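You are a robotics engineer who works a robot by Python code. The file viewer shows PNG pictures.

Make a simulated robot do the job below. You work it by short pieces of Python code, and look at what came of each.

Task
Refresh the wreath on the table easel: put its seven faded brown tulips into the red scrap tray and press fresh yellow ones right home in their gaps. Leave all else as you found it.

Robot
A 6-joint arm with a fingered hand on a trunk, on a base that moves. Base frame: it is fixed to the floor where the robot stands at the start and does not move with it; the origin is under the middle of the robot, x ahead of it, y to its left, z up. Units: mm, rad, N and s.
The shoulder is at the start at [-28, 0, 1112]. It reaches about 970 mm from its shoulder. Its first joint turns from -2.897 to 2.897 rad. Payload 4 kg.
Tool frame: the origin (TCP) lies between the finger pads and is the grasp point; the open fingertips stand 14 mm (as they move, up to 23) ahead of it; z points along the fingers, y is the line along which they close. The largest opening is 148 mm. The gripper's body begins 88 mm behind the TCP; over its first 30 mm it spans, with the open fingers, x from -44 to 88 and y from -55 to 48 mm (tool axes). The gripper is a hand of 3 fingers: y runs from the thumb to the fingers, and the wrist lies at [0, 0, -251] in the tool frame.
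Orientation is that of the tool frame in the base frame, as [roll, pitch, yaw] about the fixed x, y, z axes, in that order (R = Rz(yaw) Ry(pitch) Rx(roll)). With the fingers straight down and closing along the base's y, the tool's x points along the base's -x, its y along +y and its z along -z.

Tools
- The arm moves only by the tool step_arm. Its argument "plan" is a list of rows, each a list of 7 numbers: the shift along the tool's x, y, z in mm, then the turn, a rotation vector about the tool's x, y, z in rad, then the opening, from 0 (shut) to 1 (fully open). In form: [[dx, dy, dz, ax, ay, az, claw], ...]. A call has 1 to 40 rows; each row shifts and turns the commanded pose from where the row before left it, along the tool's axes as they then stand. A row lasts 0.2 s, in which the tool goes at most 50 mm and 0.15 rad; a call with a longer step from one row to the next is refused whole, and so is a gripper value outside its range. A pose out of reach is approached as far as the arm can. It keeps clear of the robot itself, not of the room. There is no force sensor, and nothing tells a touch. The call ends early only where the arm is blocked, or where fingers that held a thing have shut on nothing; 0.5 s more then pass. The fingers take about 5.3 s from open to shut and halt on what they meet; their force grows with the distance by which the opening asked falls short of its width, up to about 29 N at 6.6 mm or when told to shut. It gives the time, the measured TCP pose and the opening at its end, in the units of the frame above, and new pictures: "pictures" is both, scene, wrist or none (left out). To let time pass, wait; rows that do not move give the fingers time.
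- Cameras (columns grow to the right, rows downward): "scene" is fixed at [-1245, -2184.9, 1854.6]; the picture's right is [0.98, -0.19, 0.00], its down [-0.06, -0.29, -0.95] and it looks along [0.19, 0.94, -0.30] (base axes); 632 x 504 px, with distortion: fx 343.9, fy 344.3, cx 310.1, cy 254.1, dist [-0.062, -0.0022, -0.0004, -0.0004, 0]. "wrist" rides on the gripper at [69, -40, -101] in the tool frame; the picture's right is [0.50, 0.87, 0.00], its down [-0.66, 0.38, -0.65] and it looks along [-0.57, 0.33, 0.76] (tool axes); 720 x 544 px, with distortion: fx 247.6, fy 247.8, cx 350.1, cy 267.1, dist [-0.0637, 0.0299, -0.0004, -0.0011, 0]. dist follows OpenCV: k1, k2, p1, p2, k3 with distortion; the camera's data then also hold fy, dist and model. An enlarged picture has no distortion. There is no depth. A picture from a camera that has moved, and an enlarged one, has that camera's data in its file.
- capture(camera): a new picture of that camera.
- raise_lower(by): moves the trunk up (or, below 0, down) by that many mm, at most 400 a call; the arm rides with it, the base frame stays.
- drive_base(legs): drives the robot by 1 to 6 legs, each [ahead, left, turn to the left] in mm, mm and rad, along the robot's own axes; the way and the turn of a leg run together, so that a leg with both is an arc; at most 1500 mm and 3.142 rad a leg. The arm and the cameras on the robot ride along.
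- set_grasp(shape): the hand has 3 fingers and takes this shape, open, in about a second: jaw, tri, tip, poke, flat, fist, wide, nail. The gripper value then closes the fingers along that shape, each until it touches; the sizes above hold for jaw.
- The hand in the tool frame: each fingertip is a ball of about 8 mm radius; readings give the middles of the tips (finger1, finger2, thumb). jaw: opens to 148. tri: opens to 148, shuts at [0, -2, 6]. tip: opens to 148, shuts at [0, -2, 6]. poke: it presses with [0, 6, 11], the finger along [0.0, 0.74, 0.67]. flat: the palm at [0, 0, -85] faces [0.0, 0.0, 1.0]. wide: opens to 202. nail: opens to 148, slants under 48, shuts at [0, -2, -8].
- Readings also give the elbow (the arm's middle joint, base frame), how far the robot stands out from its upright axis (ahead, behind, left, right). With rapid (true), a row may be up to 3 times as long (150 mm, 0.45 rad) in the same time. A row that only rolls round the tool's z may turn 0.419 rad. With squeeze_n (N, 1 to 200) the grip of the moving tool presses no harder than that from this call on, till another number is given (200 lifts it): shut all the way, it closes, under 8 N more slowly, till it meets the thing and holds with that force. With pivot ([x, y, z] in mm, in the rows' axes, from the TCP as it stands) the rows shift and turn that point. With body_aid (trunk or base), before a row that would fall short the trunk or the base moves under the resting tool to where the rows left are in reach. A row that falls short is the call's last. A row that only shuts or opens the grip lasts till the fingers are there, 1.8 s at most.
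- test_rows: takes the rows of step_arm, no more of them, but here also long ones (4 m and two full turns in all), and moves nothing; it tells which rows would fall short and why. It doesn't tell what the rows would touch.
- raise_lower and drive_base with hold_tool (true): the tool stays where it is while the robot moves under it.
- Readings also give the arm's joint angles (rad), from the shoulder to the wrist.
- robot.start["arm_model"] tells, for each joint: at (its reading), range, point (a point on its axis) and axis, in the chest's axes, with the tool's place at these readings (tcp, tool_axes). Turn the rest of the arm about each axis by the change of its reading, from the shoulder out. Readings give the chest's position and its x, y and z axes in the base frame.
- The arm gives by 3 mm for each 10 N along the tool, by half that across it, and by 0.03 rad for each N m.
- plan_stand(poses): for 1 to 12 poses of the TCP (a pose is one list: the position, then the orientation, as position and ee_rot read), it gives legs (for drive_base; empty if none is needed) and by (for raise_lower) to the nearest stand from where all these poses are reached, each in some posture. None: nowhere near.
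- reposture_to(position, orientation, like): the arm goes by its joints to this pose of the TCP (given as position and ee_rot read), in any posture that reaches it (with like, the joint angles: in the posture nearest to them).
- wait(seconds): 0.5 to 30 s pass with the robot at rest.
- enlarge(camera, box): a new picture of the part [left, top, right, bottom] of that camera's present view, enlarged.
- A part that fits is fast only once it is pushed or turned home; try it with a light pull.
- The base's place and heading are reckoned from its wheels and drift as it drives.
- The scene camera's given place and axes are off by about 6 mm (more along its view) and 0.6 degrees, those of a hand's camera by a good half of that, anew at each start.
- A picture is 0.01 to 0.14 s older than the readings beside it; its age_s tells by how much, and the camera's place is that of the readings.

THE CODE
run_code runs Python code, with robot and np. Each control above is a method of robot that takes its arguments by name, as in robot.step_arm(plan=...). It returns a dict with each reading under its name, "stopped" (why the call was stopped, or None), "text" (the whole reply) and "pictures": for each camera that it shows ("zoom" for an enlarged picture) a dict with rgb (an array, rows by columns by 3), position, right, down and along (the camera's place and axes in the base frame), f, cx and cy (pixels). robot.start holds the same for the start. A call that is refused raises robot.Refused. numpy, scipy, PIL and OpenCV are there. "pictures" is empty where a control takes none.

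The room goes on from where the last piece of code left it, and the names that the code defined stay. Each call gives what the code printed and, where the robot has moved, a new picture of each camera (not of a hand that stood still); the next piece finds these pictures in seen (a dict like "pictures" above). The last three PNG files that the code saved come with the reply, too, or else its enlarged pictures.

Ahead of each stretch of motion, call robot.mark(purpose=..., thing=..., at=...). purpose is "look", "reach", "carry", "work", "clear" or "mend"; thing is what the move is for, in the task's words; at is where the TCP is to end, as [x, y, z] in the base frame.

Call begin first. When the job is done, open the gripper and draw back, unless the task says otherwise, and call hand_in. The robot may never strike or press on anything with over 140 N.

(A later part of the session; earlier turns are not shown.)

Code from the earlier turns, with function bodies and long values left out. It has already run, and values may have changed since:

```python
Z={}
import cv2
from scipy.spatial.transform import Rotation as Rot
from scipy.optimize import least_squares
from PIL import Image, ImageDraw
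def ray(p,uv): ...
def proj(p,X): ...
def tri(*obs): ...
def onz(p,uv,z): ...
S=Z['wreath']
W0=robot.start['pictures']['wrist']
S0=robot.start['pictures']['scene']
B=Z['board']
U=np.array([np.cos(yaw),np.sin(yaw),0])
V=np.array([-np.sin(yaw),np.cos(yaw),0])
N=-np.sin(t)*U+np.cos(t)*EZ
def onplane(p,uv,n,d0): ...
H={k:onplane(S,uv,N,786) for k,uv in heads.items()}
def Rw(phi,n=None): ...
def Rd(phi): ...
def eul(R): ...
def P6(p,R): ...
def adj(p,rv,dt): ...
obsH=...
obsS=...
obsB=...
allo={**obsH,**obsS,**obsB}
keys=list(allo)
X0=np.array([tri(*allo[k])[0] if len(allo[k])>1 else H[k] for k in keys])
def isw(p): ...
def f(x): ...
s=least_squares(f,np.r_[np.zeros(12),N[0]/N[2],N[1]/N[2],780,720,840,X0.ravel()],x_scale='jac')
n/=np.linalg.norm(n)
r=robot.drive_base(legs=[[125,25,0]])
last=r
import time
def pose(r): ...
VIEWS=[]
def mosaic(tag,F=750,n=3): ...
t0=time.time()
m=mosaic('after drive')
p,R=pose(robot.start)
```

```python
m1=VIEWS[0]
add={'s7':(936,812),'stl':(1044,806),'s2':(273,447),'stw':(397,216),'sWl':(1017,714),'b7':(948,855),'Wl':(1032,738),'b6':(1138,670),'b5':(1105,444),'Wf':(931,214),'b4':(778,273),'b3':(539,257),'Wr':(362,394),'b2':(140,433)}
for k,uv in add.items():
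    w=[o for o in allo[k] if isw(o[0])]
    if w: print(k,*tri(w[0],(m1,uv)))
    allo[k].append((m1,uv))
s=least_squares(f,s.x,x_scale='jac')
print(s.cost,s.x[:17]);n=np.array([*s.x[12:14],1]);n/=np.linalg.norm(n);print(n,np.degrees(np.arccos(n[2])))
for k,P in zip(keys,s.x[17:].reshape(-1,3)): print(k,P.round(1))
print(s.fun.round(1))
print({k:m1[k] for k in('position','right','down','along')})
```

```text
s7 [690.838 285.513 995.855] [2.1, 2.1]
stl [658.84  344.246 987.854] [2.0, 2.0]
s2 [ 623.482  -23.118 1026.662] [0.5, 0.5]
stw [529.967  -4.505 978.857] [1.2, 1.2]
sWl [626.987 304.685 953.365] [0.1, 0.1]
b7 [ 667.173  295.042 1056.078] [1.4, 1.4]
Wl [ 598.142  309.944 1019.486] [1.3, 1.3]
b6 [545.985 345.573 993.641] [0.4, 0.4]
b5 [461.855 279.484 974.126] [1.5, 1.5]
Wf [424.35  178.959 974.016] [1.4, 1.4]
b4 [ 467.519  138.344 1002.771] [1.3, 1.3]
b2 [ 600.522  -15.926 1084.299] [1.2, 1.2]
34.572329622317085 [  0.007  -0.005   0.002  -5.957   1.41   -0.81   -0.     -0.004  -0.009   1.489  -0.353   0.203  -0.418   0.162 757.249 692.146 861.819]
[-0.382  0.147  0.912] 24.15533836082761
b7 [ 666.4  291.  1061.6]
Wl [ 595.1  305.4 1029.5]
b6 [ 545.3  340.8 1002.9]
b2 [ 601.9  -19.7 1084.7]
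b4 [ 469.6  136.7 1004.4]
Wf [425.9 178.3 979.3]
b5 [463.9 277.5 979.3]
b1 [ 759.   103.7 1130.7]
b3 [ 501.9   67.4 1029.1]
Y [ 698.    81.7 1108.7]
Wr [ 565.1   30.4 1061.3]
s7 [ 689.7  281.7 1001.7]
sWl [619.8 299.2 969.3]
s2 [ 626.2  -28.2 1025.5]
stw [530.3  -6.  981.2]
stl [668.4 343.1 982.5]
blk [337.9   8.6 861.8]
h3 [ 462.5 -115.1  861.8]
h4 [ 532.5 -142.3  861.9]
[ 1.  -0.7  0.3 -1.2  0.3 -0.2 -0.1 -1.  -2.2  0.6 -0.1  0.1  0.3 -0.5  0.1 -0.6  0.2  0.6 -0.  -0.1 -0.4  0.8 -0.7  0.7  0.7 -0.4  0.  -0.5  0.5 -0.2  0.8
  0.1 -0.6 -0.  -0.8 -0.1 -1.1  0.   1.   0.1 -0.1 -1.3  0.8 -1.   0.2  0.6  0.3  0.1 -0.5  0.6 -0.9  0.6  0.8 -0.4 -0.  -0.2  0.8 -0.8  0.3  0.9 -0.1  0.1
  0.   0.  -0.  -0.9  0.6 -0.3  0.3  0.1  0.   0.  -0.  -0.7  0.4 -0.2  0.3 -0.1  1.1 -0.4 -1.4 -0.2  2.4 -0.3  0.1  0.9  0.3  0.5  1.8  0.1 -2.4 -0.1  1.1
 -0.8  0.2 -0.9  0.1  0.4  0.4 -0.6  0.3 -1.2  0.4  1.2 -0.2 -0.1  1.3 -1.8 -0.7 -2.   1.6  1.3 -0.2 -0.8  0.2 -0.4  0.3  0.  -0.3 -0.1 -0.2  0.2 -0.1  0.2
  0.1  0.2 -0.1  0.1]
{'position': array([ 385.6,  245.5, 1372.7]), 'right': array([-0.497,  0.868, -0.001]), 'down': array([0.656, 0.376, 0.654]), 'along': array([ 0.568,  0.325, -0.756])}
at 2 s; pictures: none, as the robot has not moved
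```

```python
fit={k:P for k,P in zip(keys,s.x[17:].reshape(-1,3))};X1=s.x.copy()
N=n.copy();UP=np.cross(V,N);UP/=np.linalg.norm(UP)
mq=adj(m1,s.x[6:9],s.x[9:12]);dH,dS=s.x[14:16]
L={k:fit[k] for k in obsH}
L['c1']=onplane(mq,(625,88),N,dH+8);L['c2']=onplane(mq,(1045,580),N,dH+8);L['c3']=onplane(mq,(920,960),N,dH+8);L['c4']=onplane(mq,(345,610),N,dH+8)
L['f1']=onplane(mq,(962,405),N,dH);L['f2']=onplane(mq,(343,703),N,dS);L['t1']=fit['stw'];L['t2']=fit['stl'];L['bow']=onplane(mq,(720,958),N,dH)
xy={k:np.array([P@UP,P@V]) for k,P in L.items()}
outer=['b1','f2','b2','t1','c1','Wf','b5','b6','t2','c3'];inner=['Y','c4','Wr','b3','b4','f1','c2','Wl','b7']
c=least_squares(lambda x:[np.linalg.norm(xy[k]-x[:2])-x[2] for k in outer]+[np.linalg.norm(xy[k]-x[:2])-x[3] for k in inner],[900,400,190,140]).x;print(c)
for k in xy:
    d=xy[k]-c[:2];print(k,np.linalg.norm(d).round(1),np.degrees(np.arctan2(d[1],d[0])).round(1))
rad={k:{'b':20,'W':20,'Y':20,'c':27,'f':35,'t':22}[k[0]] for k in L};rad['bow']=65
TIPD=np.array([[.866,.5,0],[-.866,.5,0],[0,-1,0]])
def clear(k,phi,r=40,skip=()):
    R=Rw(phi);best=(1e9,'')
    for d in TIPD:
        t=L[k]+R@d*r
        for j in L:
            if j==k or j in skip: continue
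            e=L[j]-t;e-=N*(e@N);best=min(best,(round(np.linalg.norm(e)-rad[j]-12),j))
    return best
for k in ['b1','b2','b3','b4','b5','b6','b7']:
    print(k,[(phi,*clear(k,phi)) for phi in range(-60,61,15)])
```

```text
[886.54  370.909 187.972 140.399]
b7 141.0 81.7
Wl 140.2 114.5
b6 188.4 130.8
b2 189.8 -66.2
b4 141.7 -148.0
Wf 188.6 -164.0
b5 189.3 163.3
b1 188.7 -0.6
b3 141.4 -115.1
Y 142.2 -18.2
Wr 141.4 -82.2
c1 182.4 -132.0
c2 138.4 147.4
c3 183.7 65.4
c4 136.0 -50.3
f1 141.3 180.0
f2 188.9 -33.5
t1 189.1 -99.5
t2 190.9 98.2
bow 164.8 32.4
b1 [(-60, -6, 'bow'), (-45, 2, 'bow'), (-30, 12, 'bow'), (-15, 4, 'bow'), (0, -5, 'bow'), (15, -12, 'bow'), (30, -14, 'bow'), (45, -12, 'bow'), (60, -6, 'bow')]
b2 [(-60, -8, 'c4'), (-45, -9, 'c4'), (-30, -3, 'c4'), (-15, -2, 'Wr'), (0, -6, 'Wr'), (15, -2, 'Wr'), (30, 5, 'Wr'), (45, -2, 'c4'), (60, -8, 'c4')]
b3 [(-60, -9, 'c1'), (-45, -15, 'c1'), (-30, -16, 'c1'), (-15, -10, 'c1'), (0, 0, 'c1'), (15, 8, 'b4'), (30, 9, 'Wr'), (45, 1, 'c1'), (60, -9, 'c1')]
b4 [(-60, -6, 'f1'), (-45, 1, 'f1'), (-30, -5, 'c1'), (-15, -14, 'c1'), (0, -18, 'c1'), (15, -15, 'c1'), (30, -7, 'c1'), (45, -9, 'f1'), (60, -6, 'f1')]
b5 [(-60, -12, 'f1'), (-45, -18, 'f1'), (-30, -19, 'f1'), (-15, -13, 'f1'), (0, -9, 'c2'), (15, -11, 'c2'), (30, -7, 'c2'), (45, -3, 'f1'), (60, -12, 'f1')]
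b6 [(-60, -1, 'Wl'), (-45, 6, 'c2'), (-30, -3, 'c2'), (-15, -9, 'c2'), (0, -10, 'c2'), (15, -5, 'c2'), (30, -3, 'Wl'), (45, -5, 'Wl'), (60, -1, 'Wl')]
b7 [(-60, 13, 'Wl'), (-45, 8, 'Wl'), (-30, -2, 'c3'), (-15, -11, 'c3'), (0, -16, 'c3'), (15, -15, 'c3'), (30, -7, 'c3'), (45, 3, 'c3'), (60, 13, 'Wl')]
at 2 s; pictures: none, as the robot has not moved
```

```python
CMD={'p':pose(last)[0],'R':pose(last)[1],'g':148.}
def W(p,R=None,g=None,v=46,r=0): return dict(p=np.array(p,float),R=R,g=g,v=v,r=r)
def make(wps,acc=14.):
    R0=CMD['R'];KS=340.
    Q=[np.r_[CMD['p'],0,0,0]];G=[];g=CMD['g'];R=R0
    for w in wps:
        R=R if w['R'] is None else w['R'];g=g if w['g'] is None else w['g']
        Q.append(np.r_[w['p'],KS*Rot.from_matrix(R@R0.T).as_rotvec()]);G.append(g)
    D=[Q[0]];seg=[0];cur=Q[0]
    for i,w in enumerate(wps):
        a,b=Q[i],Q[i+1]
        if w['r']>0 and i<len(wps)-1:
            c=Q[i+2];l1=np.linalg.norm((b-cur)[:3]);l2=np.linalg.norm((c-b)[:3])
            e=b+(cur-b)*min(1,w['r']/max(l1,1e-6));o=b+(c-b)*min(.5 if wps[i+1]['r']>0 else 1,w['r']/max(l2,1e-6))
            for t in np.linspace(0,1,100)[1:]: D.append(cur+(e-cur)*t);seg.append(i)
            for t in np.linspace(0,1,100)[1:]: D.append((1-t)**2*e+2*t*(1-t)*b+t*t*o);seg.append(i if t<.5 else i+1)
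            cur=o
        else:
            for t in np.linspace(0,1,100)[1:]: D.append(cur+(b-cur)*t);seg.append(i)
            cur=b
    D=np.array(D);seg=np.array(seg);dd=np.diff(D,axis=0)
    ds=np.maximum(np.linalg.norm(dd[:,:3],axis=1),np.linalg.norm(dd[:,3:],axis=1))+1e-9
    v=np.array([wps[i]['v'] for i in seg],float);v[0]=min(v[0],3);v[-1]=min(v[-1],3)
    for i in range(1,len(v)): v[i]=min(v[i],np.sqrt(v[i-1]**2+2*acc*ds[i-1]))
    for i in range(len(v)-2,-1,-1): v[i]=min(v[i],np.sqrt(v[i+1]**2+2*acc*ds[i]))
    T=np.r_[0,np.cumsum(ds/(.5*(v[1:]+v[:-1])))];n=max(1,int(np.ceil(T[-1])))
    rows=[];p,R=CMD['p'],R0;path=[]
    for t in np.linspace(0,T[-1],n+1)[1:]:
        q=np.array([np.interp(t,T,D[:,k]) for k in range(6)]);g=G[seg[min(len(seg)-1,np.searchsorted(T,t))]]
        R2=Rot.from_rotvec(q[3:]/KS).as_matrix()@R0
        rows.append([float(x) for x in [*(R.T@(q[:3]-p)),*Rot.from_matrix(R.T@R2).as_rotvec(),min(1,g/148.)]]);p,R=q[:3],R2;path.append((p,R,g))
    return rows,path
def brief(r):
    p,R=pose(r)
    print('t',r['time_s'],'stopped',r['stopped'],'pos',p,'err(tool)',(CMD['R'].T@(p-CMD['p'])).round(1),Rot.from_matrix(CMD['R'].T@R).as_rotvec().round(3),'w',r['gripper_width'],'tips',r['fingertips'],'q',r['joint angles'],'chest',r['chest position'])
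LOG=[]
def run(rows,path,**kw):
    global last
    r=robot.step_arm(plan=rows,**kw);last=r
    CMD['p'],CMD['R'],CMD['g']=path[-1];LOG.append((dict(CMD),r));brief(r)
    if r['stopped']: print(r['text'])
    return r
def go(wps,**kw):
    rows,path=make(wps);return run(rows,path,**kw)
PHI={'b1':-30,'b2':30,'b3':22,'b4':-42,'b5':42,'b6':-48,'b7':-58}
rows,path=make([W(L['b7']+170*N,Rw(PHI['b7']),g=52,v=25,r=60),W(L['b7']+100*N,v=25)])
print(len(rows));print(robot.test_rows(plan=rows)['text'])
```

```text
14
every row is in reach
fingertips at the last pose, as now bent (base frame): [[555.0, 292.0, 1119.0], [663.0, 380.0, 1150.0], [674.0, 241.0, 1177.0]]
at 2 s; pictures: scene, wrist
```

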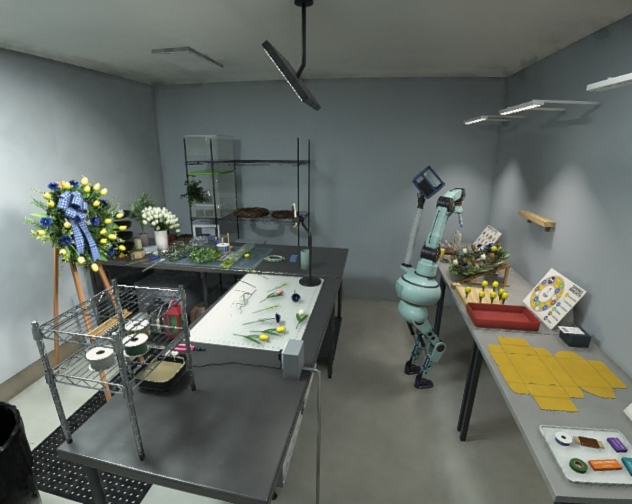

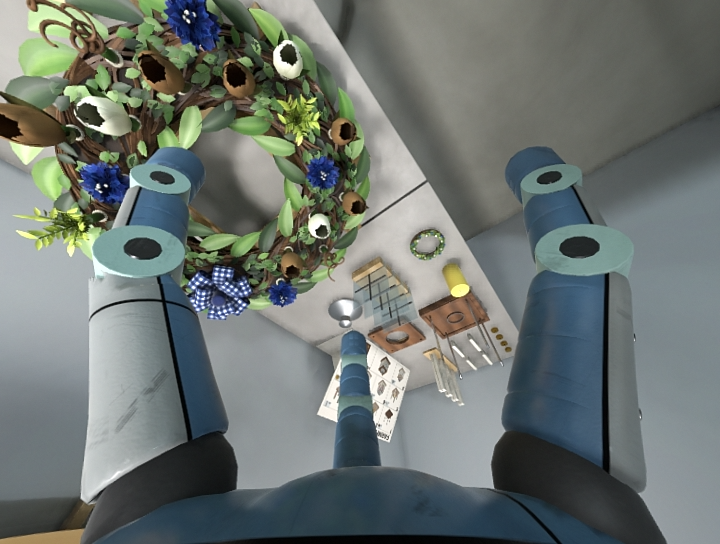

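```python
def fl(p): return [round(float(x),1) for x in p]
robot.mark(purpose='reach',thing='faded brown tulip',at=fl(L['b7']))
r=run(rows,path)
m=mosaic('pre b7');Image.fromarray(m['rgb'][0:1200,300:1900]).save('m.png')
p,R=pose(last);print(R.T@(m['position']-p),[R.T@m[k] for k in('right','down','along')])
```

```text
t 4.9 stopped None pos [ 631.4  305.8 1153.6] err(tool) [-2.6 -1.9  0.5] [0.    0.002 0.003] w 50.8 tips [[28.3, 16.8, 6.7], [-28.9, 16.4, 6.1], [-0.8, -34.2, 5.4]] q [-0.681, 0.342, 0.0, 1.363, -0.497, 1.145, -1.384] chest [65.4, 24.9, 1116.7]
[  70.203  -38.779 -101.618] [array([ 0.5  ,  0.866, -0.001]), array([-0.656,  0.377, -0.654]), array([-0.566,  0.328,  0.757])]
at 5 s; pictures: scene, wrist, m.png
```

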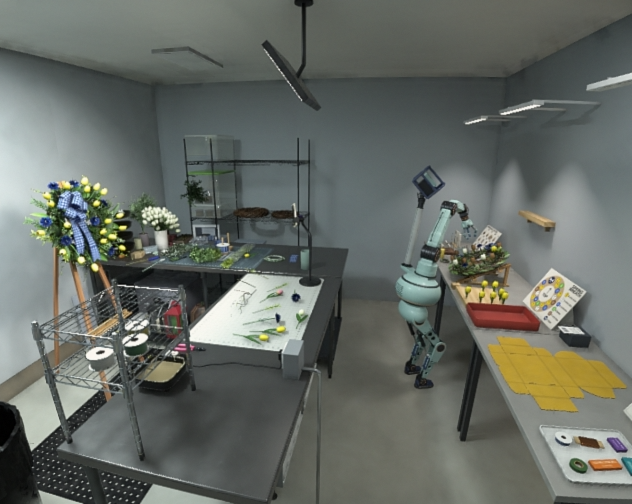

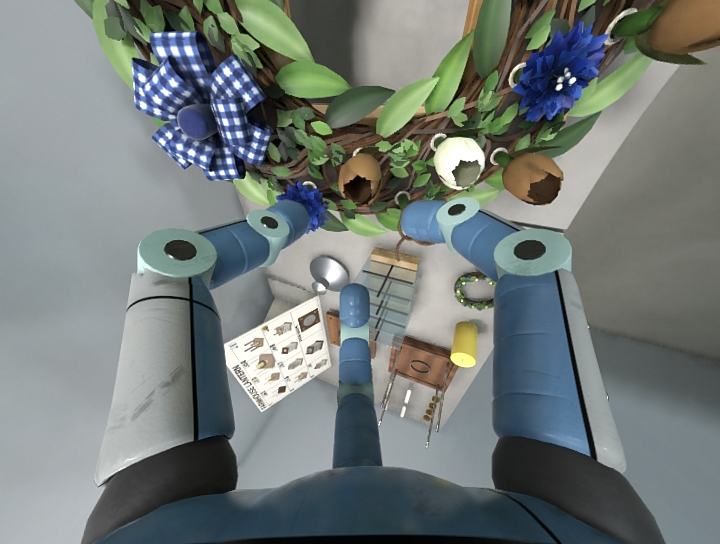

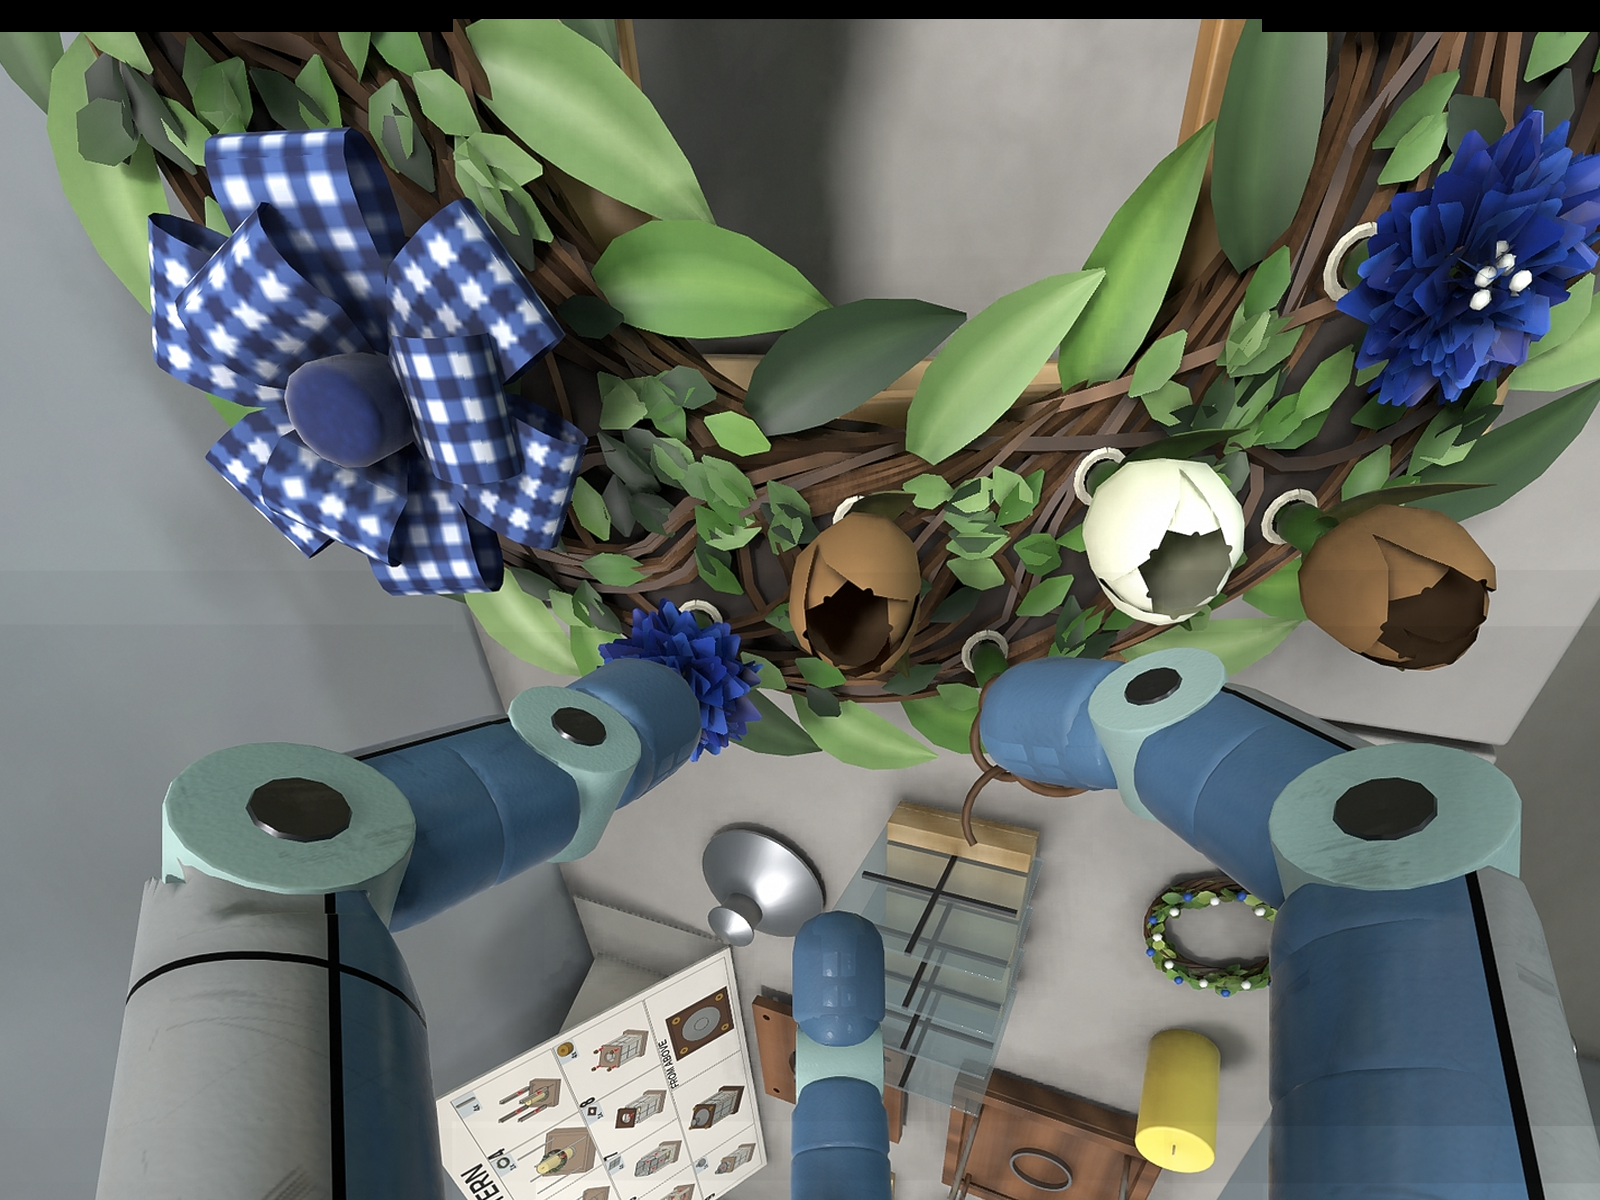

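```python
m2=VIEWS[1]
o=np.array([300,0])
a2={'b7':(856,594),'Wl':(1163,543),'b6':(1399,586),'stl':(987,653),'sWl':(1103,475)}
for k,uv in a2.items():
    X,e=tri((m1,add[k]),(m2,np.array(uv)+o));print(k,X,e,fit[k].round(1))
TC=np.array([69.28,-40,-100.8]);RC=np.array([[.5,.8660,0],[-.6548,.378,-.6545],[-.5668,.3273,.7561]]).T
u_,s_,vt_=np.linalg.svd(RC);RC=u_@vt_
def camR(p):
    u_,s_,vt_=np.linalg.svd(np.stack([p['right'],p['down'],p['along']],1));return u_@vt_
def toolof(p):
    R=camR(p)@RC.T;return p['position']-R@TC,R
for v in (m1,m2): print(toolof(v)[0],eul(toolof(v)[1]))
print(CMD['p'],eul(CMD['R']))
print(tri((m1,(709,872)),(m2,(300+205,135))))
for a,b in [((939,652),(1106,269)),((846,792),(748,428)),((902,708),(966,313)),((932,768),(930,464)),((1110,1027),(731,922))]:
    print(tri((m1,a),(m2,np.array(b)+o)))
```

```text
b7 [ 653.378  290.366 1071.283] [1.0, 1.0] [ 666.4  291.  1061.6]
Wl [ 586.464  305.12  1039.233] [0.0, 0.0] [ 595.1  305.4 1029.5]
b6 [ 537.97   339.399 1011.79 ] [1.0, 1.0] [ 545.3  340.8 1002.9]
stl [651.999 339.305 997.321] [0.6, 0.6] [668.4 343.1 982.5]
sWl [606.84  297.762 987.497] [2.2, 2.2] [619.8 299.2 969.3]
[ 455.042  285.167 1271.88 ] [-3.141  0.     3.138]
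[ 629.63   306.229 1153.594] [-2.779  0.216 -2.46 ]
[ 628.248  305.705 1152.809] [-2.778  0.218 -2.456]
(array([ 632.853,  205.527, 1172.042]), [12.5, 12.5])
(array([598.721, 247.097, 977.912]), [0.0, 0.0])
(array([717.598, 237.547, 982.11 ]), [8.2, 8.2])
(array([633.366, 241.752, 992.63 ]), [0.9, 0.9])
(array([ 644.296,  270.454, 1019.841]), [2.3, 2.3])
(array([946.099, 547.997, 898.044]), [0.8, 0.8])
at 5 s; pictures: none, as the robot has not moved
```

```python
sift=cv2.SIFT_create(nfeatures=8000,contrastThreshold=0.015)
WC=c[0]*UP+c[1]*V+dS*N
PL={'wreath':(WC-5*N,UP.copy(),V.copy(),280,280,0.33),'table':(np.array([800,700,830.]),U,V,400,500,0.7),'board':(np.array([400,-200,862.]),U,V,260,330,0.4)}
def Kmat(p): return np.array([[p['f'],0,p['cx']],[0,p['f'],p['cy']],[0,0,1]])
def Hplane(p,pl):
    o,a,b,ha,hb,s=PL[pl];R=camR(p)
    return Kmat(p)@R.T@np.stack([-b*s,-a*s,o+a*ha+b*hb-p['position']],1),(int(2*hb/s),int(2*ha/s))
def rect(p,pl):
    Hm,sz=Hplane(p,pl);return cv2.warpPerspective(p['rgb'],Hm,sz,flags=cv2.INTER_LINEAR|cv2.WARP_INVERSE_MAP)
def feats(p,pl):
    key='f_'+pl
    if key not in p:
        im=rect(p,pl);g=cv2.cvtColor(im,cv2.COLOR_RGB2GRAY);mask=cv2.erode((g>0).astype(np.uint8),np.ones((15,15)))
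        g=(255*(g/255.)**.6).astype(np.uint8)
        k,d=sift.detectAndCompute(g,mask)
        if d is None or len(k)<5: p[key]=None;return None
        xy=np.array([q.pt for q in k]);uv=cv2.perspectiveTransform(xy[None],Hplane(p,pl)[0])[0]
        d=np.sqrt(d/d.sum(1,keepdims=True));p[key]=(xy*PL[pl][5],uv,d.astype(np.float32))
    return p[key]
def nrm(p,uv):
    uv=np.atleast_2d(uv);d=np.c_[(uv[:,0]-p['cx'])/p['f'],(uv[:,1]-p['cy'])/p['f'],np.ones(len(uv))];return d/np.linalg.norm(d,axis=1,keepdims=True)
def match(p,q,pl,gate=40):
    A,Bb=feats(p,pl),feats(q,pl)
    if A is None or Bb is None: return np.zeros((0,2),int)
    Dm=2-2*A[2]@Bb[2].T
    from scipy.spatial.distance import cdist
    Dm[cdist(A[0],Bb[0])>gate]=9
    j=Dm.argmin(1);ds=np.partition(Dm,1,axis=1)[:,:2];i=np.arange(len(j))
    ok=(ds[:,0]<.6*ds[:,1])&(ds[:,0]<.2)&(Dm.argmin(0)[j]==i);i,j=i[ok],j[ok]
    if len(i)<12: return np.zeros((0,2),int)
    a,b=nrm(p,A[1][i]),nrm(q,Bb[1][j])
    e=epi(camR(p),p['position'],camR(q),q['position'],a,b);ok=abs(e)<.03;i,j,a,b=i[ok],j[ok],a[ok],b[ok]
    if len(i)<12: return np.zeros((0,2),int)
    E,mk=cv2.findEssentialMat(a[:,:2]/a[:,2:],b[:,:2]/b[:,2:],np.eye(3),cv2.RANSAC,.999,.002)
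    if mk is None: return np.zeros((0,2),int)
    ok=mk.ravel()>0
    return np.c_[i[ok],j[ok]]
def epi(R1,t1,R2,t2,a,b):
    a=a@R1.T;b=b@R2.T;t=t2-t1;t=t/np.linalg.norm(t)
    na,nb=np.cross(t,a),np.cross(t,b)
    return (na*b).sum(1)/np.sqrt((na**2).sum(1)+(nb**2).sum(1))
for pl in('wreath','table'): print(pl,len(match(m1,m2,pl)))
for k in('w1','w2','w3'): print(k,len(match(Z[k],m1,'wreath')),len(match(Z[k],m2,'wreath')))
Image.fromarray(np.hstack([rect(m1,'wreath'),rect(m2,'wreath')])).resize((1696,848)).save('m.png')
```

```text
wreath 428
table 194
w1 130 10
w2 465 280
w3 28 0
at 5 s; pictures: m.png
```

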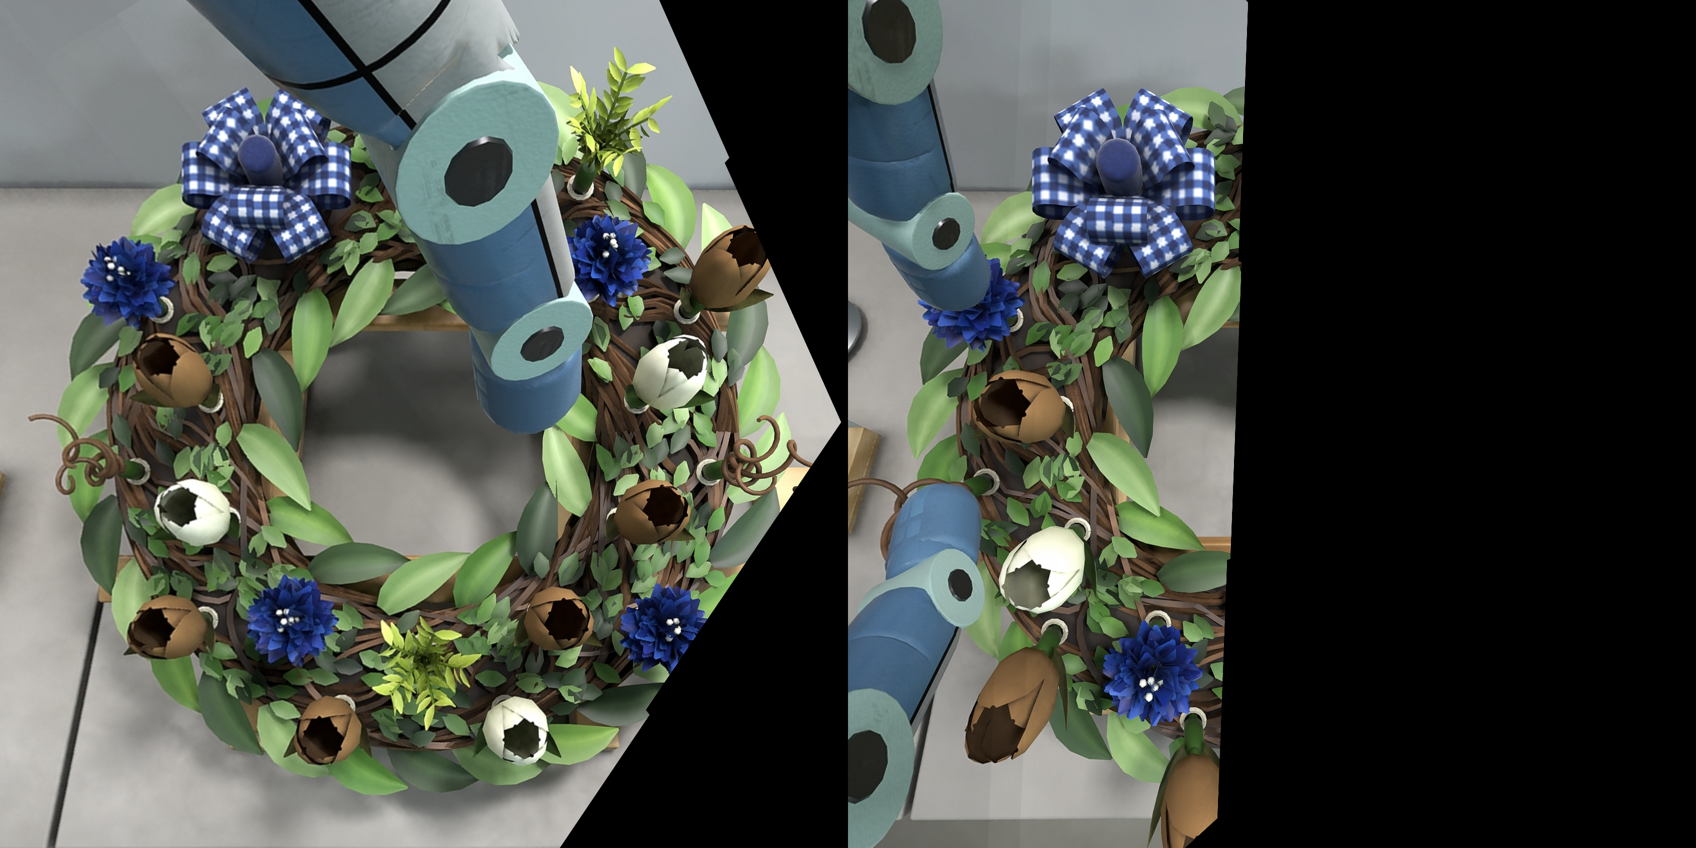

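```python
for k in('w1','w2','w3','w4'): Z[k]['grp']=0;Z[k]['tag']=k
for i,v in enumerate(VIEWS): v['grp']=i+1
ALLV=[Z[k] for k in('w1','w2','w3','w4')]+VIEWS
PAIRS=[]
def addpairs(q,others,pls,maxn=120):
    for p in others:
        if p is q or p['grp']==q['grp'] or np.linalg.norm(p['position']-q['position'])<15: continue
        for pl in pls:
            mm=match(p,q,pl)
            if len(mm)>=15:
                mm=mm[np.random.RandomState(0).permutation(len(mm))[:maxn]]
                PAIRS.append((p,q,pl,nrm(p,feats(p,pl)[1][mm[:,0]]),nrm(q,feats(q,pl)[1][mm[:,1]])))
addpairs(m1,ALLV[:4],['wreath','table']);addpairs(m2,ALLV[:5],['wreath','table'])
HE=np.zeros(6);DV={}
def cam(p,he=None,dv=None):
    he=HE if he is None else he;dv=DV.get(p.get('grp'),np.zeros(6)) if dv is None else dv
    if 'tool' not in p: p['tool']=toolof(p)
    t,R=p['tool'];R=Rot.from_rotvec(dv[:3]).as_matrix()@R;t=t+dv[3:]
    return R@RC@Rot.from_rotvec(he[:3]).as_matrix(),t+R@(TC+he[3:])
def cor(p,he=None,dv=None):
    R,t=cam(p,he,dv);q={k:p[k] for k in('f','cx','cy','rgb','fy','dist') if k in p};q.update(position=t,right=R[:,0],down=R[:,1],along=R[:,2]);return q
def sphere_outline(p,C,r,n=60):
    d=C-p['position'];l=np.linalg.norm(d);d/=l;a=np.cross(d,[.3,.5,.8]);a/=np.linalg.norm(a);b=np.cross(d,a);th=np.linspace(0,2*np.pi,n)
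    return proj(p,C-d*r*r/l+r*np.sqrt(1-r*r/l/l)*(np.cos(th)[:,None]*a+np.sin(th)[:,None]*b))
def poly(im,pts,col,w=1): cv2.polylines(im,[np.round(np.array(pts)*16).astype(np.int32)],False,col,w,cv2.LINE_AA,4)
EXTRA=[]
def solve():
    global HE
    gs=sorted({p['grp'] for P in PAIRS for p in P[:2]});ix={g:i for i,g in enumerate(gs)}
    rep={p['grp']:p for P in PAIRS for p in P[:2]}
    def fun(x):
        he=x[:6];dv=x[6:].reshape(-1,6);r=[he[:3]/.004,he[3:]/2.5]
        for g in gs: r.append(dv[ix[g]]/(np.array([.002,.002,.008,4,4,.7]) if g==0 else np.array([.0015]*3+[.7]*3)))
        C={g:cam(rep[g],he,dv[ix[g]]) for g in gs}
        for p,q,pl,a,b in PAIRS:
            e=epi(*C[p['grp']],*C[q['grp']],a,b)/.0006;r.append(.5*np.sign(e)*np.sqrt(np.log1p(e*e)))
        for fx in EXTRA: r.append(fx(he))
        return np.concatenate(r)
    x0=np.r_[HE,np.concatenate([DV.get(g,np.zeros(6)) for g in gs])]
    s=least_squares(fun,x0,x_scale=np.tile([.001]*3+[1]*3,len(gs)+1),max_nfev=40)
    HE=s.x[:6];sd=np.sqrt(np.diag(np.linalg.inv(s.jac.T@s.jac)))
    for g in gs: DV[g]=s.x[6+6*ix[g]:12+6*ix[g]]
    print('HE',HE[:3]*1e3,HE[3:],'sd',sd[:3]*1e3,sd[3:6])
    for g in gs: print(g,rep[g]['tag'],(DV[g][:3]*1e3).round(1),DV[g][3:].round(1))
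    print('med mrad',[round(1e3*float(np.median(abs(epi(*cam(p),*cam(q),a,b)))),2) for p,q,pl,a,b in PAIRS][-25:])
solve()
for k,uv in a2.items(): print(k,*tri((cor(m1),add[k]),(cor(m2),np.array(uv)+[300,0]),*[(cor(p),w) for p,w in allo[k] if p.get('grp')==0]))
im=m2['rgb'].copy();t,R=toolof(m2)
for tp in last['fingertips']:
    poly(im,sphere_outline(m2,t+R@tp,8),(255,0,0));poly(im,sphere_outline(cor(m2,dv=np.zeros(6)),t+R@tp,8),(255,255,0))
Image.fromarray(im[560:1100,780:1540]).resize((1520,1080),Image.LANCZOS).save('m.png')
```

```text
HE [5.631 2.699 1.522] [-0.622 -2.849  1.2  ] sd [2.337 2.197 3.779] [1.677 1.69  2.256]
0 w2 [-0.4  0.5 -1.8] [ 2.5 -2.1 -0.5]
1 after drive [ 0.8  0.4 -0.3] [-0.3 -0.   0.2]
2 pre b7 [-0.7 -0.   0.3] [0.2 0.1 0.3]
med mrad [0.22, 0.3, 0.23, 0.31, 0.21, 0.2, 0.16, 0.27, 0.21, 0.32]
b7 [ 663.23   290.334 1055.484] [0.5, 0.2, 0.2]
Wl [ 590.072  304.582 1025.932] [0.9, 1.3, 1.3]
b6 [ 538.734  338.698 1001.801] [1.3, 0.6, 1.8]
stl [657.562 340.033 984.695] [0.5, 0.2, 0.4]
sWl [612.228 297.062 968.418] [3.1, 1.4, 1.8]
at 5 s; pictures: m.png
```

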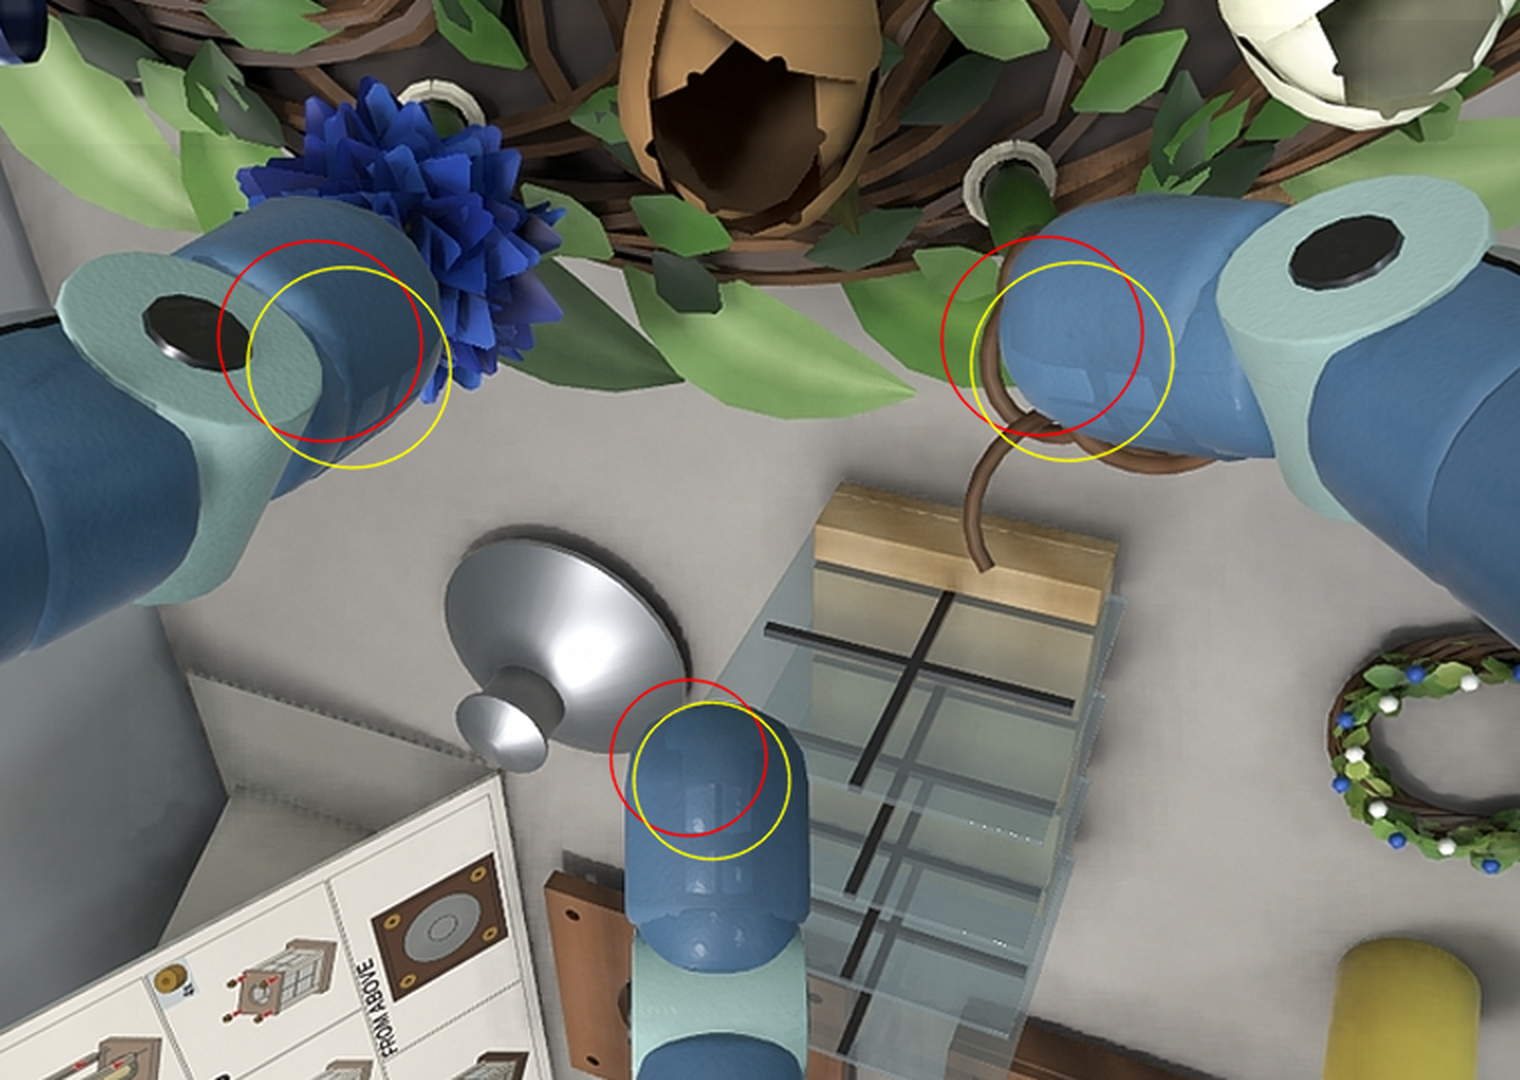

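```python
def darkcen(p,uv,h=70,th=75):
    x,y=int(uv[0]),int(uv[1]);sub=p['rgb'][y-h:y+h,x-h:x+h].astype(int)
    mk=((sub[...,1]-sub[...,0])<14).astype(np.uint8);n,lab=cv2.connectedComponents(mk);yy,xx=np.nonzero(lab==lab[h,h]);return np.array([xx.mean()+x-h,yy.mean()+y-h]),len(xx)
for p,uv in [(m1,(539,582)),(m1,(478,804)),(m1,(1750,580)),(m1,(1845,800)),(m2,(599,808)),(m2,(1685,806))]: print(darkcen(p,uv))
for p in (m1,m2):
  for y in (1060,1150,1250,1400):
    row=p['rgb'][y,1050:1230].astype(float).sum(1);g=abs(np.diff(row));print(y,1050+g[:80].argmax(),1150+g[100:].argmax())
b7=np.array([663.2,290.3,1055.5])
OFF=toolof(m2)[0]-CMD['p'];print(OFF)
go([W(b7+48*N-OFF,v=15)])
m3=mosaic('near b7');m3['grp']=3;ALLV.append(m3)
addpairs(m3,ALLV,['wreath','table']);solve()
Image.fromarray(m3['rgb'][200:1200,500:1900]).save('m.png')
```

```text
(array([539.26 , 583.366]), 2309)
(array([478.303, 804.667]), 6444)
(array([1749.914,  582.385]), 2452)
(array([1845.374,  800.211]), 6890)
(array([598.885, 809.576]), 5215)
(array([1684.909,  808.948]), 5080)
1060 1107 1153
1150 1092 1218
1250 1084 1210
1400 1095 1211
1060 1095 1182
1150 1064 1189
1250 1085 1197
1400 1075 1215
[1.382 0.524 0.785]
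t 6.3 stopped None pos [ 642.6  296.4 1101.3] err(tool) [ 0.4 -0.8 -2.8] [-0.002  0.002  0.003] w 50.8 tips [[28.3, 16.8, 6.7], [-28.9, 16.4, 6.1], [-0.8, -34.2, 5.4]] q [-0.642, 0.386, 0.0, 1.445, -0.52, 1.018, -1.351] chest [65.5, 24.9, 1116.7]
HE [5.921 1.811 0.927] [-0.973 -2.966  1.11 ] sd [2.105 1.952 3.716] [1.58  1.599 2.22 ]
0 w2 [-0.4  0.3 -1.6] [ 2.2 -2.2 -0.4]
1 after drive [ 0.8  0.2 -0.1] [-0.3 -0.1  0.3]
2 pre b7 [-1.3  0.3  0.6] [ 0.7 -0.4 -0.1]
3 near b7 [ 0.4 -0.2 -0.7] [-0.4  0.6  0.2]
med mrad [0.21, 0.3, 0.24, 0.31, 0.22, 0.2, 0.15, 0.24, 0.2, 0.33, 0.12, 0.38, 0.15, 0.36, 0.18, 0.3]
at 6 s; pictures: scene, wrist, m.png
```

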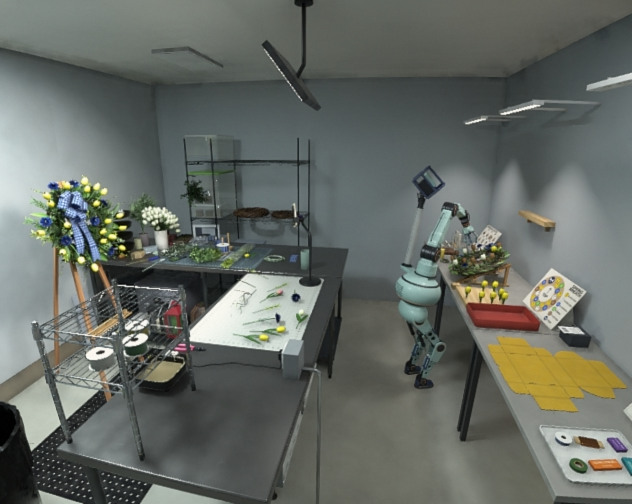

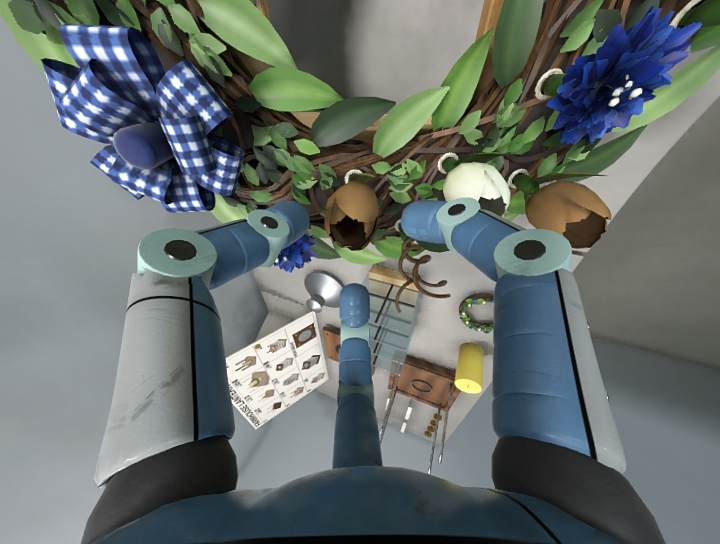

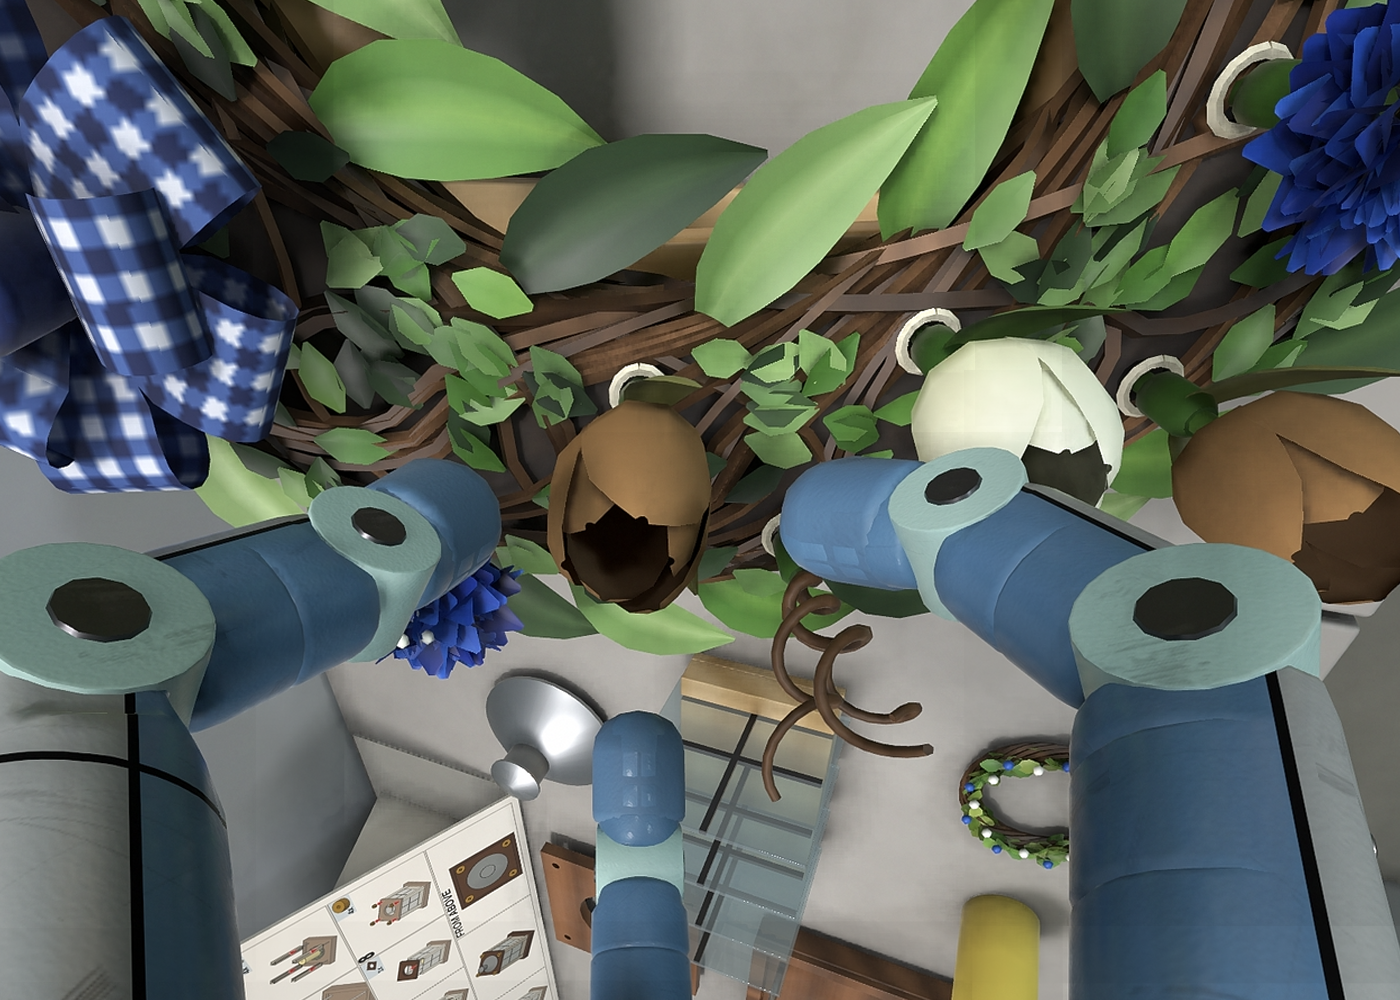

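```python
RT=np.array([.5,.8660254,0])
CAPS=[((539.26,583.37),(1749.9,582.4)),((478.3,804.67),(1845.4,800.2)),((598.9,809.6),(1684.9,808.9))]
def tray_(he,uv): return TC+he[3:],RC@Rot.from_rotvec(he[:3]).as_matrix()@nrm(m2,np.array(uv,float))[0]
def fing(he):
    r=[]
    for uv,l in [((1138.5,960),155),((1139,1060),152),((1141,1250),148),((1145,1400),130)]:
        o,d=tray_(he,uv);r.append((o+l*d)@RT/.4)
    for a,b in CAPS:
        o,d=tray_(he,a);A=o+d*(11.5-o[0])/d[0];nn=np.array([.5,-.866,0])
        o,d=tray_(he,b);Bq=o+d*(11.5-o@nn)/(d@nn);Bq=Bq-2*RT*(Bq@RT)
        r+=list((A-Bq)[1:]/1.)
    return np.array(r)
print(fing(HE));EXTRA.append(fing);solve();print(fing(HE))
from scipy.ndimage import map_coordinates,gaussian_filter
from scipy.optimize import minimize
def samp(img,uv):
    uv=np.asarray(uv);return map_coordinates(img,[uv[...,1],uv[...,0]],order=1,mode='nearest')
def circ(C,r,n=None,k=72):
    n=N if n is None else n;a=np.cross(V,n);a/=np.linalg.norm(a);b=np.cross(n,a);th=np.linspace(0,2*np.pi,k)
    return C+r*(np.cos(th)[:,None]*a+np.sin(th)[:,None]*b)
def white(p):
    if 'wh' not in p:
        im=p['rgb'].astype(np.float32);p['wh']=np.clip(im.min(2)-1.0*(im.max(2)-im.min(2)),0,150)
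    return p['wh']
def ringfit(p,C,ro=9.,rng=5,free=False):
    q=cor(p);w=white(p)
    def sc(x):
        Cc=C+x[0]*UP+x[1]*V;r=x[2] if free else ro
        return -np.mean(np.clip(samp(w,proj(q,circ(Cc,r-.5)))+.3*samp(w,proj(q,circ(Cc,r-1.3)))-1.3*samp(w,proj(q,circ(Cc,r+.5))),-10,200))
    g=[(sc([a,b,ro]),a,b) for a in np.arange(-rng,rng+.1,.7) for b in np.arange(-rng,rng+.1,.7)];b=min(g)
    x0=np.array([b[1],b[2],ro]);s=minimize(sc,x0,method='Nelder-Mead',options=dict(initial_simplex=np.vstack([x0,x0+.4*np.eye(3)]),xatol=.02,fatol=.02))
    Cc=C+s.x[0]*UP+s.x[1]*V
    return Cc,proj(q,Cc),-s.fun,s.x[2]
for k,obs in {'s7':[(m1,(936,812)),(m2,(1158,521)),(m3,(1138,592))],'sWl':[(m1,(1017,714)),(m2,(1403,475)),(m3,(1429,541))],'s6':[(m1,(1106,648)),(m2,(1591,517)),(m3,(1652,585))],'stl':[(m1,(1044,806)),(m2,(1287,653))]}.items():
    C,e=tri(*[(cor(p),uv) for p,uv in obs]);rs=[ringfit(p,C,free=True) for p,_ in obs]
    C2,e=tri(*[(cor(p),r[1]) for (p,_),r in zip(obs,rs)]);print(k,C,C2,e,C2@N,[(round(r[2]),round(r[3],2)) for r in rs])
    if k=='s7': s7=C2
h7,e=tri((cor(m1),add['b7']),(cor(m2),(1156,594)),(cor(m3),(1130,703)),(cor(Z['w2']),(322,405)));print(h7,e,h7-s7,np.linalg.norm(h7-s7),(h7-s7)/np.linalg.norm(h7-s7),N)
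def tooltrue(p):
    t,R=toolof(p);dv=DV.get(p.get('grp'),np.zeros(6));return t+dv[3:],Rot.from_rotvec(dv[:3]).as_matrix()@R
t,R=tooltrue(m3);print(R.T@(h7-t),R.T@(s7-t),t-CMD['p'])
Z['a']=robot.enlarge(camera='scene',box=[445,215,512,268])['pictures']['zoom']
```

```text
[-0.064 -0.196 -0.183 -0.289 -0.62  -1.045  0.341 -0.229 -1.868 -1.237]
HE [6.086 1.228 2.719] [-0.581 -2.794  1.054] sd [1.917 1.832 2.033] [1.5   0.855 2.142]
0 w2 [-0.3  0.2 -1.6] [ 2.1 -2.  -0.4]
1 after drive [ 0.9  0.2 -0.1] [-0.3 -0.1  0.3]
2 pre b7 [-1.4  0.3  0.6] [ 0.7 -0.4 -0.1]
3 near b7 [ 0.4 -0.2 -0.7] [-0.5  0.6  0.2]
med mrad [0.21, 0.29, 0.24, 0.31, 0.23, 0.2, 0.16, 0.25, 0.2, 0.33, 0.12, 0.39, 0.15, 0.35, 0.18, 0.3]
[ 0.488  0.282  0.186  0.083 -0.506 -0.172  0.565  0.269 -1.569 -0.738]
s7 [ 682.344  279.428 1001.573] [683.812 280.214 999.069] [0.3, 0.6, 0.3] 691.8938558661317 [(75, np.float64(8.58)), (53, np.float64(7.77)), (84, np.float64(8.39))]
sWl [611.793 295.981 971.728] [612.353 295.152 969.542] [0.5, 0.3, 0.2] 694.4317581566926 [(39, np.float64(7.96)), (84, np.float64(8.39)), (94, np.float64(8.3))]
s6 [561.95  330.901 941.073] [562.423 330.276 942.536] [0.1, 0.1, 0.1] 694.0292609652381 [(73, np.float64(8.58)), (120, np.float64(8.68)), (103, np.float64(8.76))]
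stl [659.136 339.929 982.098] [660.734 340.119 980.576] [0.0, 0.0] 692.6632823623052 [(79, np.float64(8.7)), (94, np.float64(8.66))]
[ 664.074  289.875 1054.885] [0.3, 0.4, 0.4, 0.4] [-19.738   9.661  55.815] 59.985564444312004 [-0.329  0.161  0.93 ] [-0.382  0.147  0.912]
[-1.16  -0.584 51.192] [  1.698   0.824 111.093] [0.027 0.441 2.686]
at 6 s; pictures: 072_zoom.png
```

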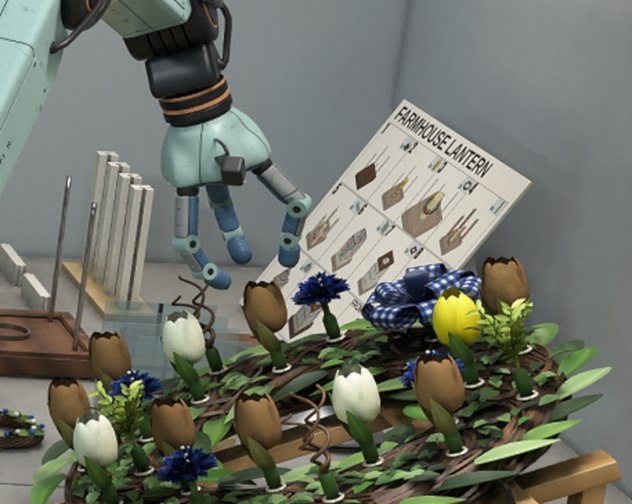

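```python
OFF=toolof(m3)[0]-CMD['p']
rows,path=make([W(h7+5*N-OFF*.6,v=14)])
def grip(rows,path,g):
    p,R,_=path[-1] if path else (CMD['p'],CMD['R'],0);return rows+[[0,0,0,0,0,0,g/148.]],path+[(p,R,g)]
run(*grip(rows,path,0),squeeze_n=16)
def snap(tag,pls=('wreath',),others=None,sol=True):
    m=mosaic(tag);m['grp']=len(VIEWS);m['cmd']=dict(CMD);m['tips']=last['fingertips']
    if pls:
        addpairs(m,ALLV[-4:] if others is None else others,pls);ALLV.append(m)
        if sol: solve()
    t,R=toolof(m);print('cam-derived minus cmd (tool)',CMD['R'].T@(t-CMD['p']),1e3*Rot.from_matrix(CMD['R'].T@R).as_rotvec())
    return m
m4=snap('grip b7',('wreath','table'))
Image.fromarray(m4['rgb'][400:1300,600:1700]).save('m.png')
def szoom(X,h=27):
    u,v=proj(S0,X);return robot.enlarge(camera='scene',box=[int(u-h*1.254),int(v-h),int(u+h*1.254),int(v+h)])['pictures']['zoom']
Image.fromarray(szoom(h7)['rgb']).save('s.png')
```

```text
t 9.0 stopped None pos [ 662.1  292.  1059.1] err(tool) [-1.2  0.5 -1.1] [-0.002  0.     0.003] w 28.2 tips [[16.9, 10.4, 6.4], [-22.9, 14.0, 5.6], [0.4, -20.5, 5.7]] q [-0.607, 0.45, 0.0, 1.461, -0.539, 0.929, -1.335] chest [65.5, 24.9, 1116.7]
HE [5.872 0.727 2.777] [-0.335 -2.867  1.442] sd [1.766 1.733 2.006] [1.463 0.833 2.112]
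0 w2 [-0.5  0.1 -1.3] [ 1.9 -2.1 -0.4]
1 after drive [ 0.6 -0.   0.1] [-0.4 -0.2  0.3]
2 pre b7 [-1.8  0.4  1.1] [ 0.8 -0.5 -0.2]
3 near b7 [-0.2 -0.3 -0.3] [-0.4  0.6  0. ]
4 grip b7 [ 1.3  0.4 -1.1] [0.  0.2 0.3]
med mrad [0.21, 0.3, 0.23, 0.32, 0.24, 0.22, 0.15, 0.29, 0.2, 0.33, 0.12, 0.4, 0.14, 0.37, 0.17, 0.33, 0.22, 0.32, 0.16, 0.42, 0.21, 0.28]
cam-derived minus cmd (tool) [ 0.032  0.903 -0.194] [1.86  2.197 0.554]
at 9 s; pictures: scene, wrist, m.png, s.png
```

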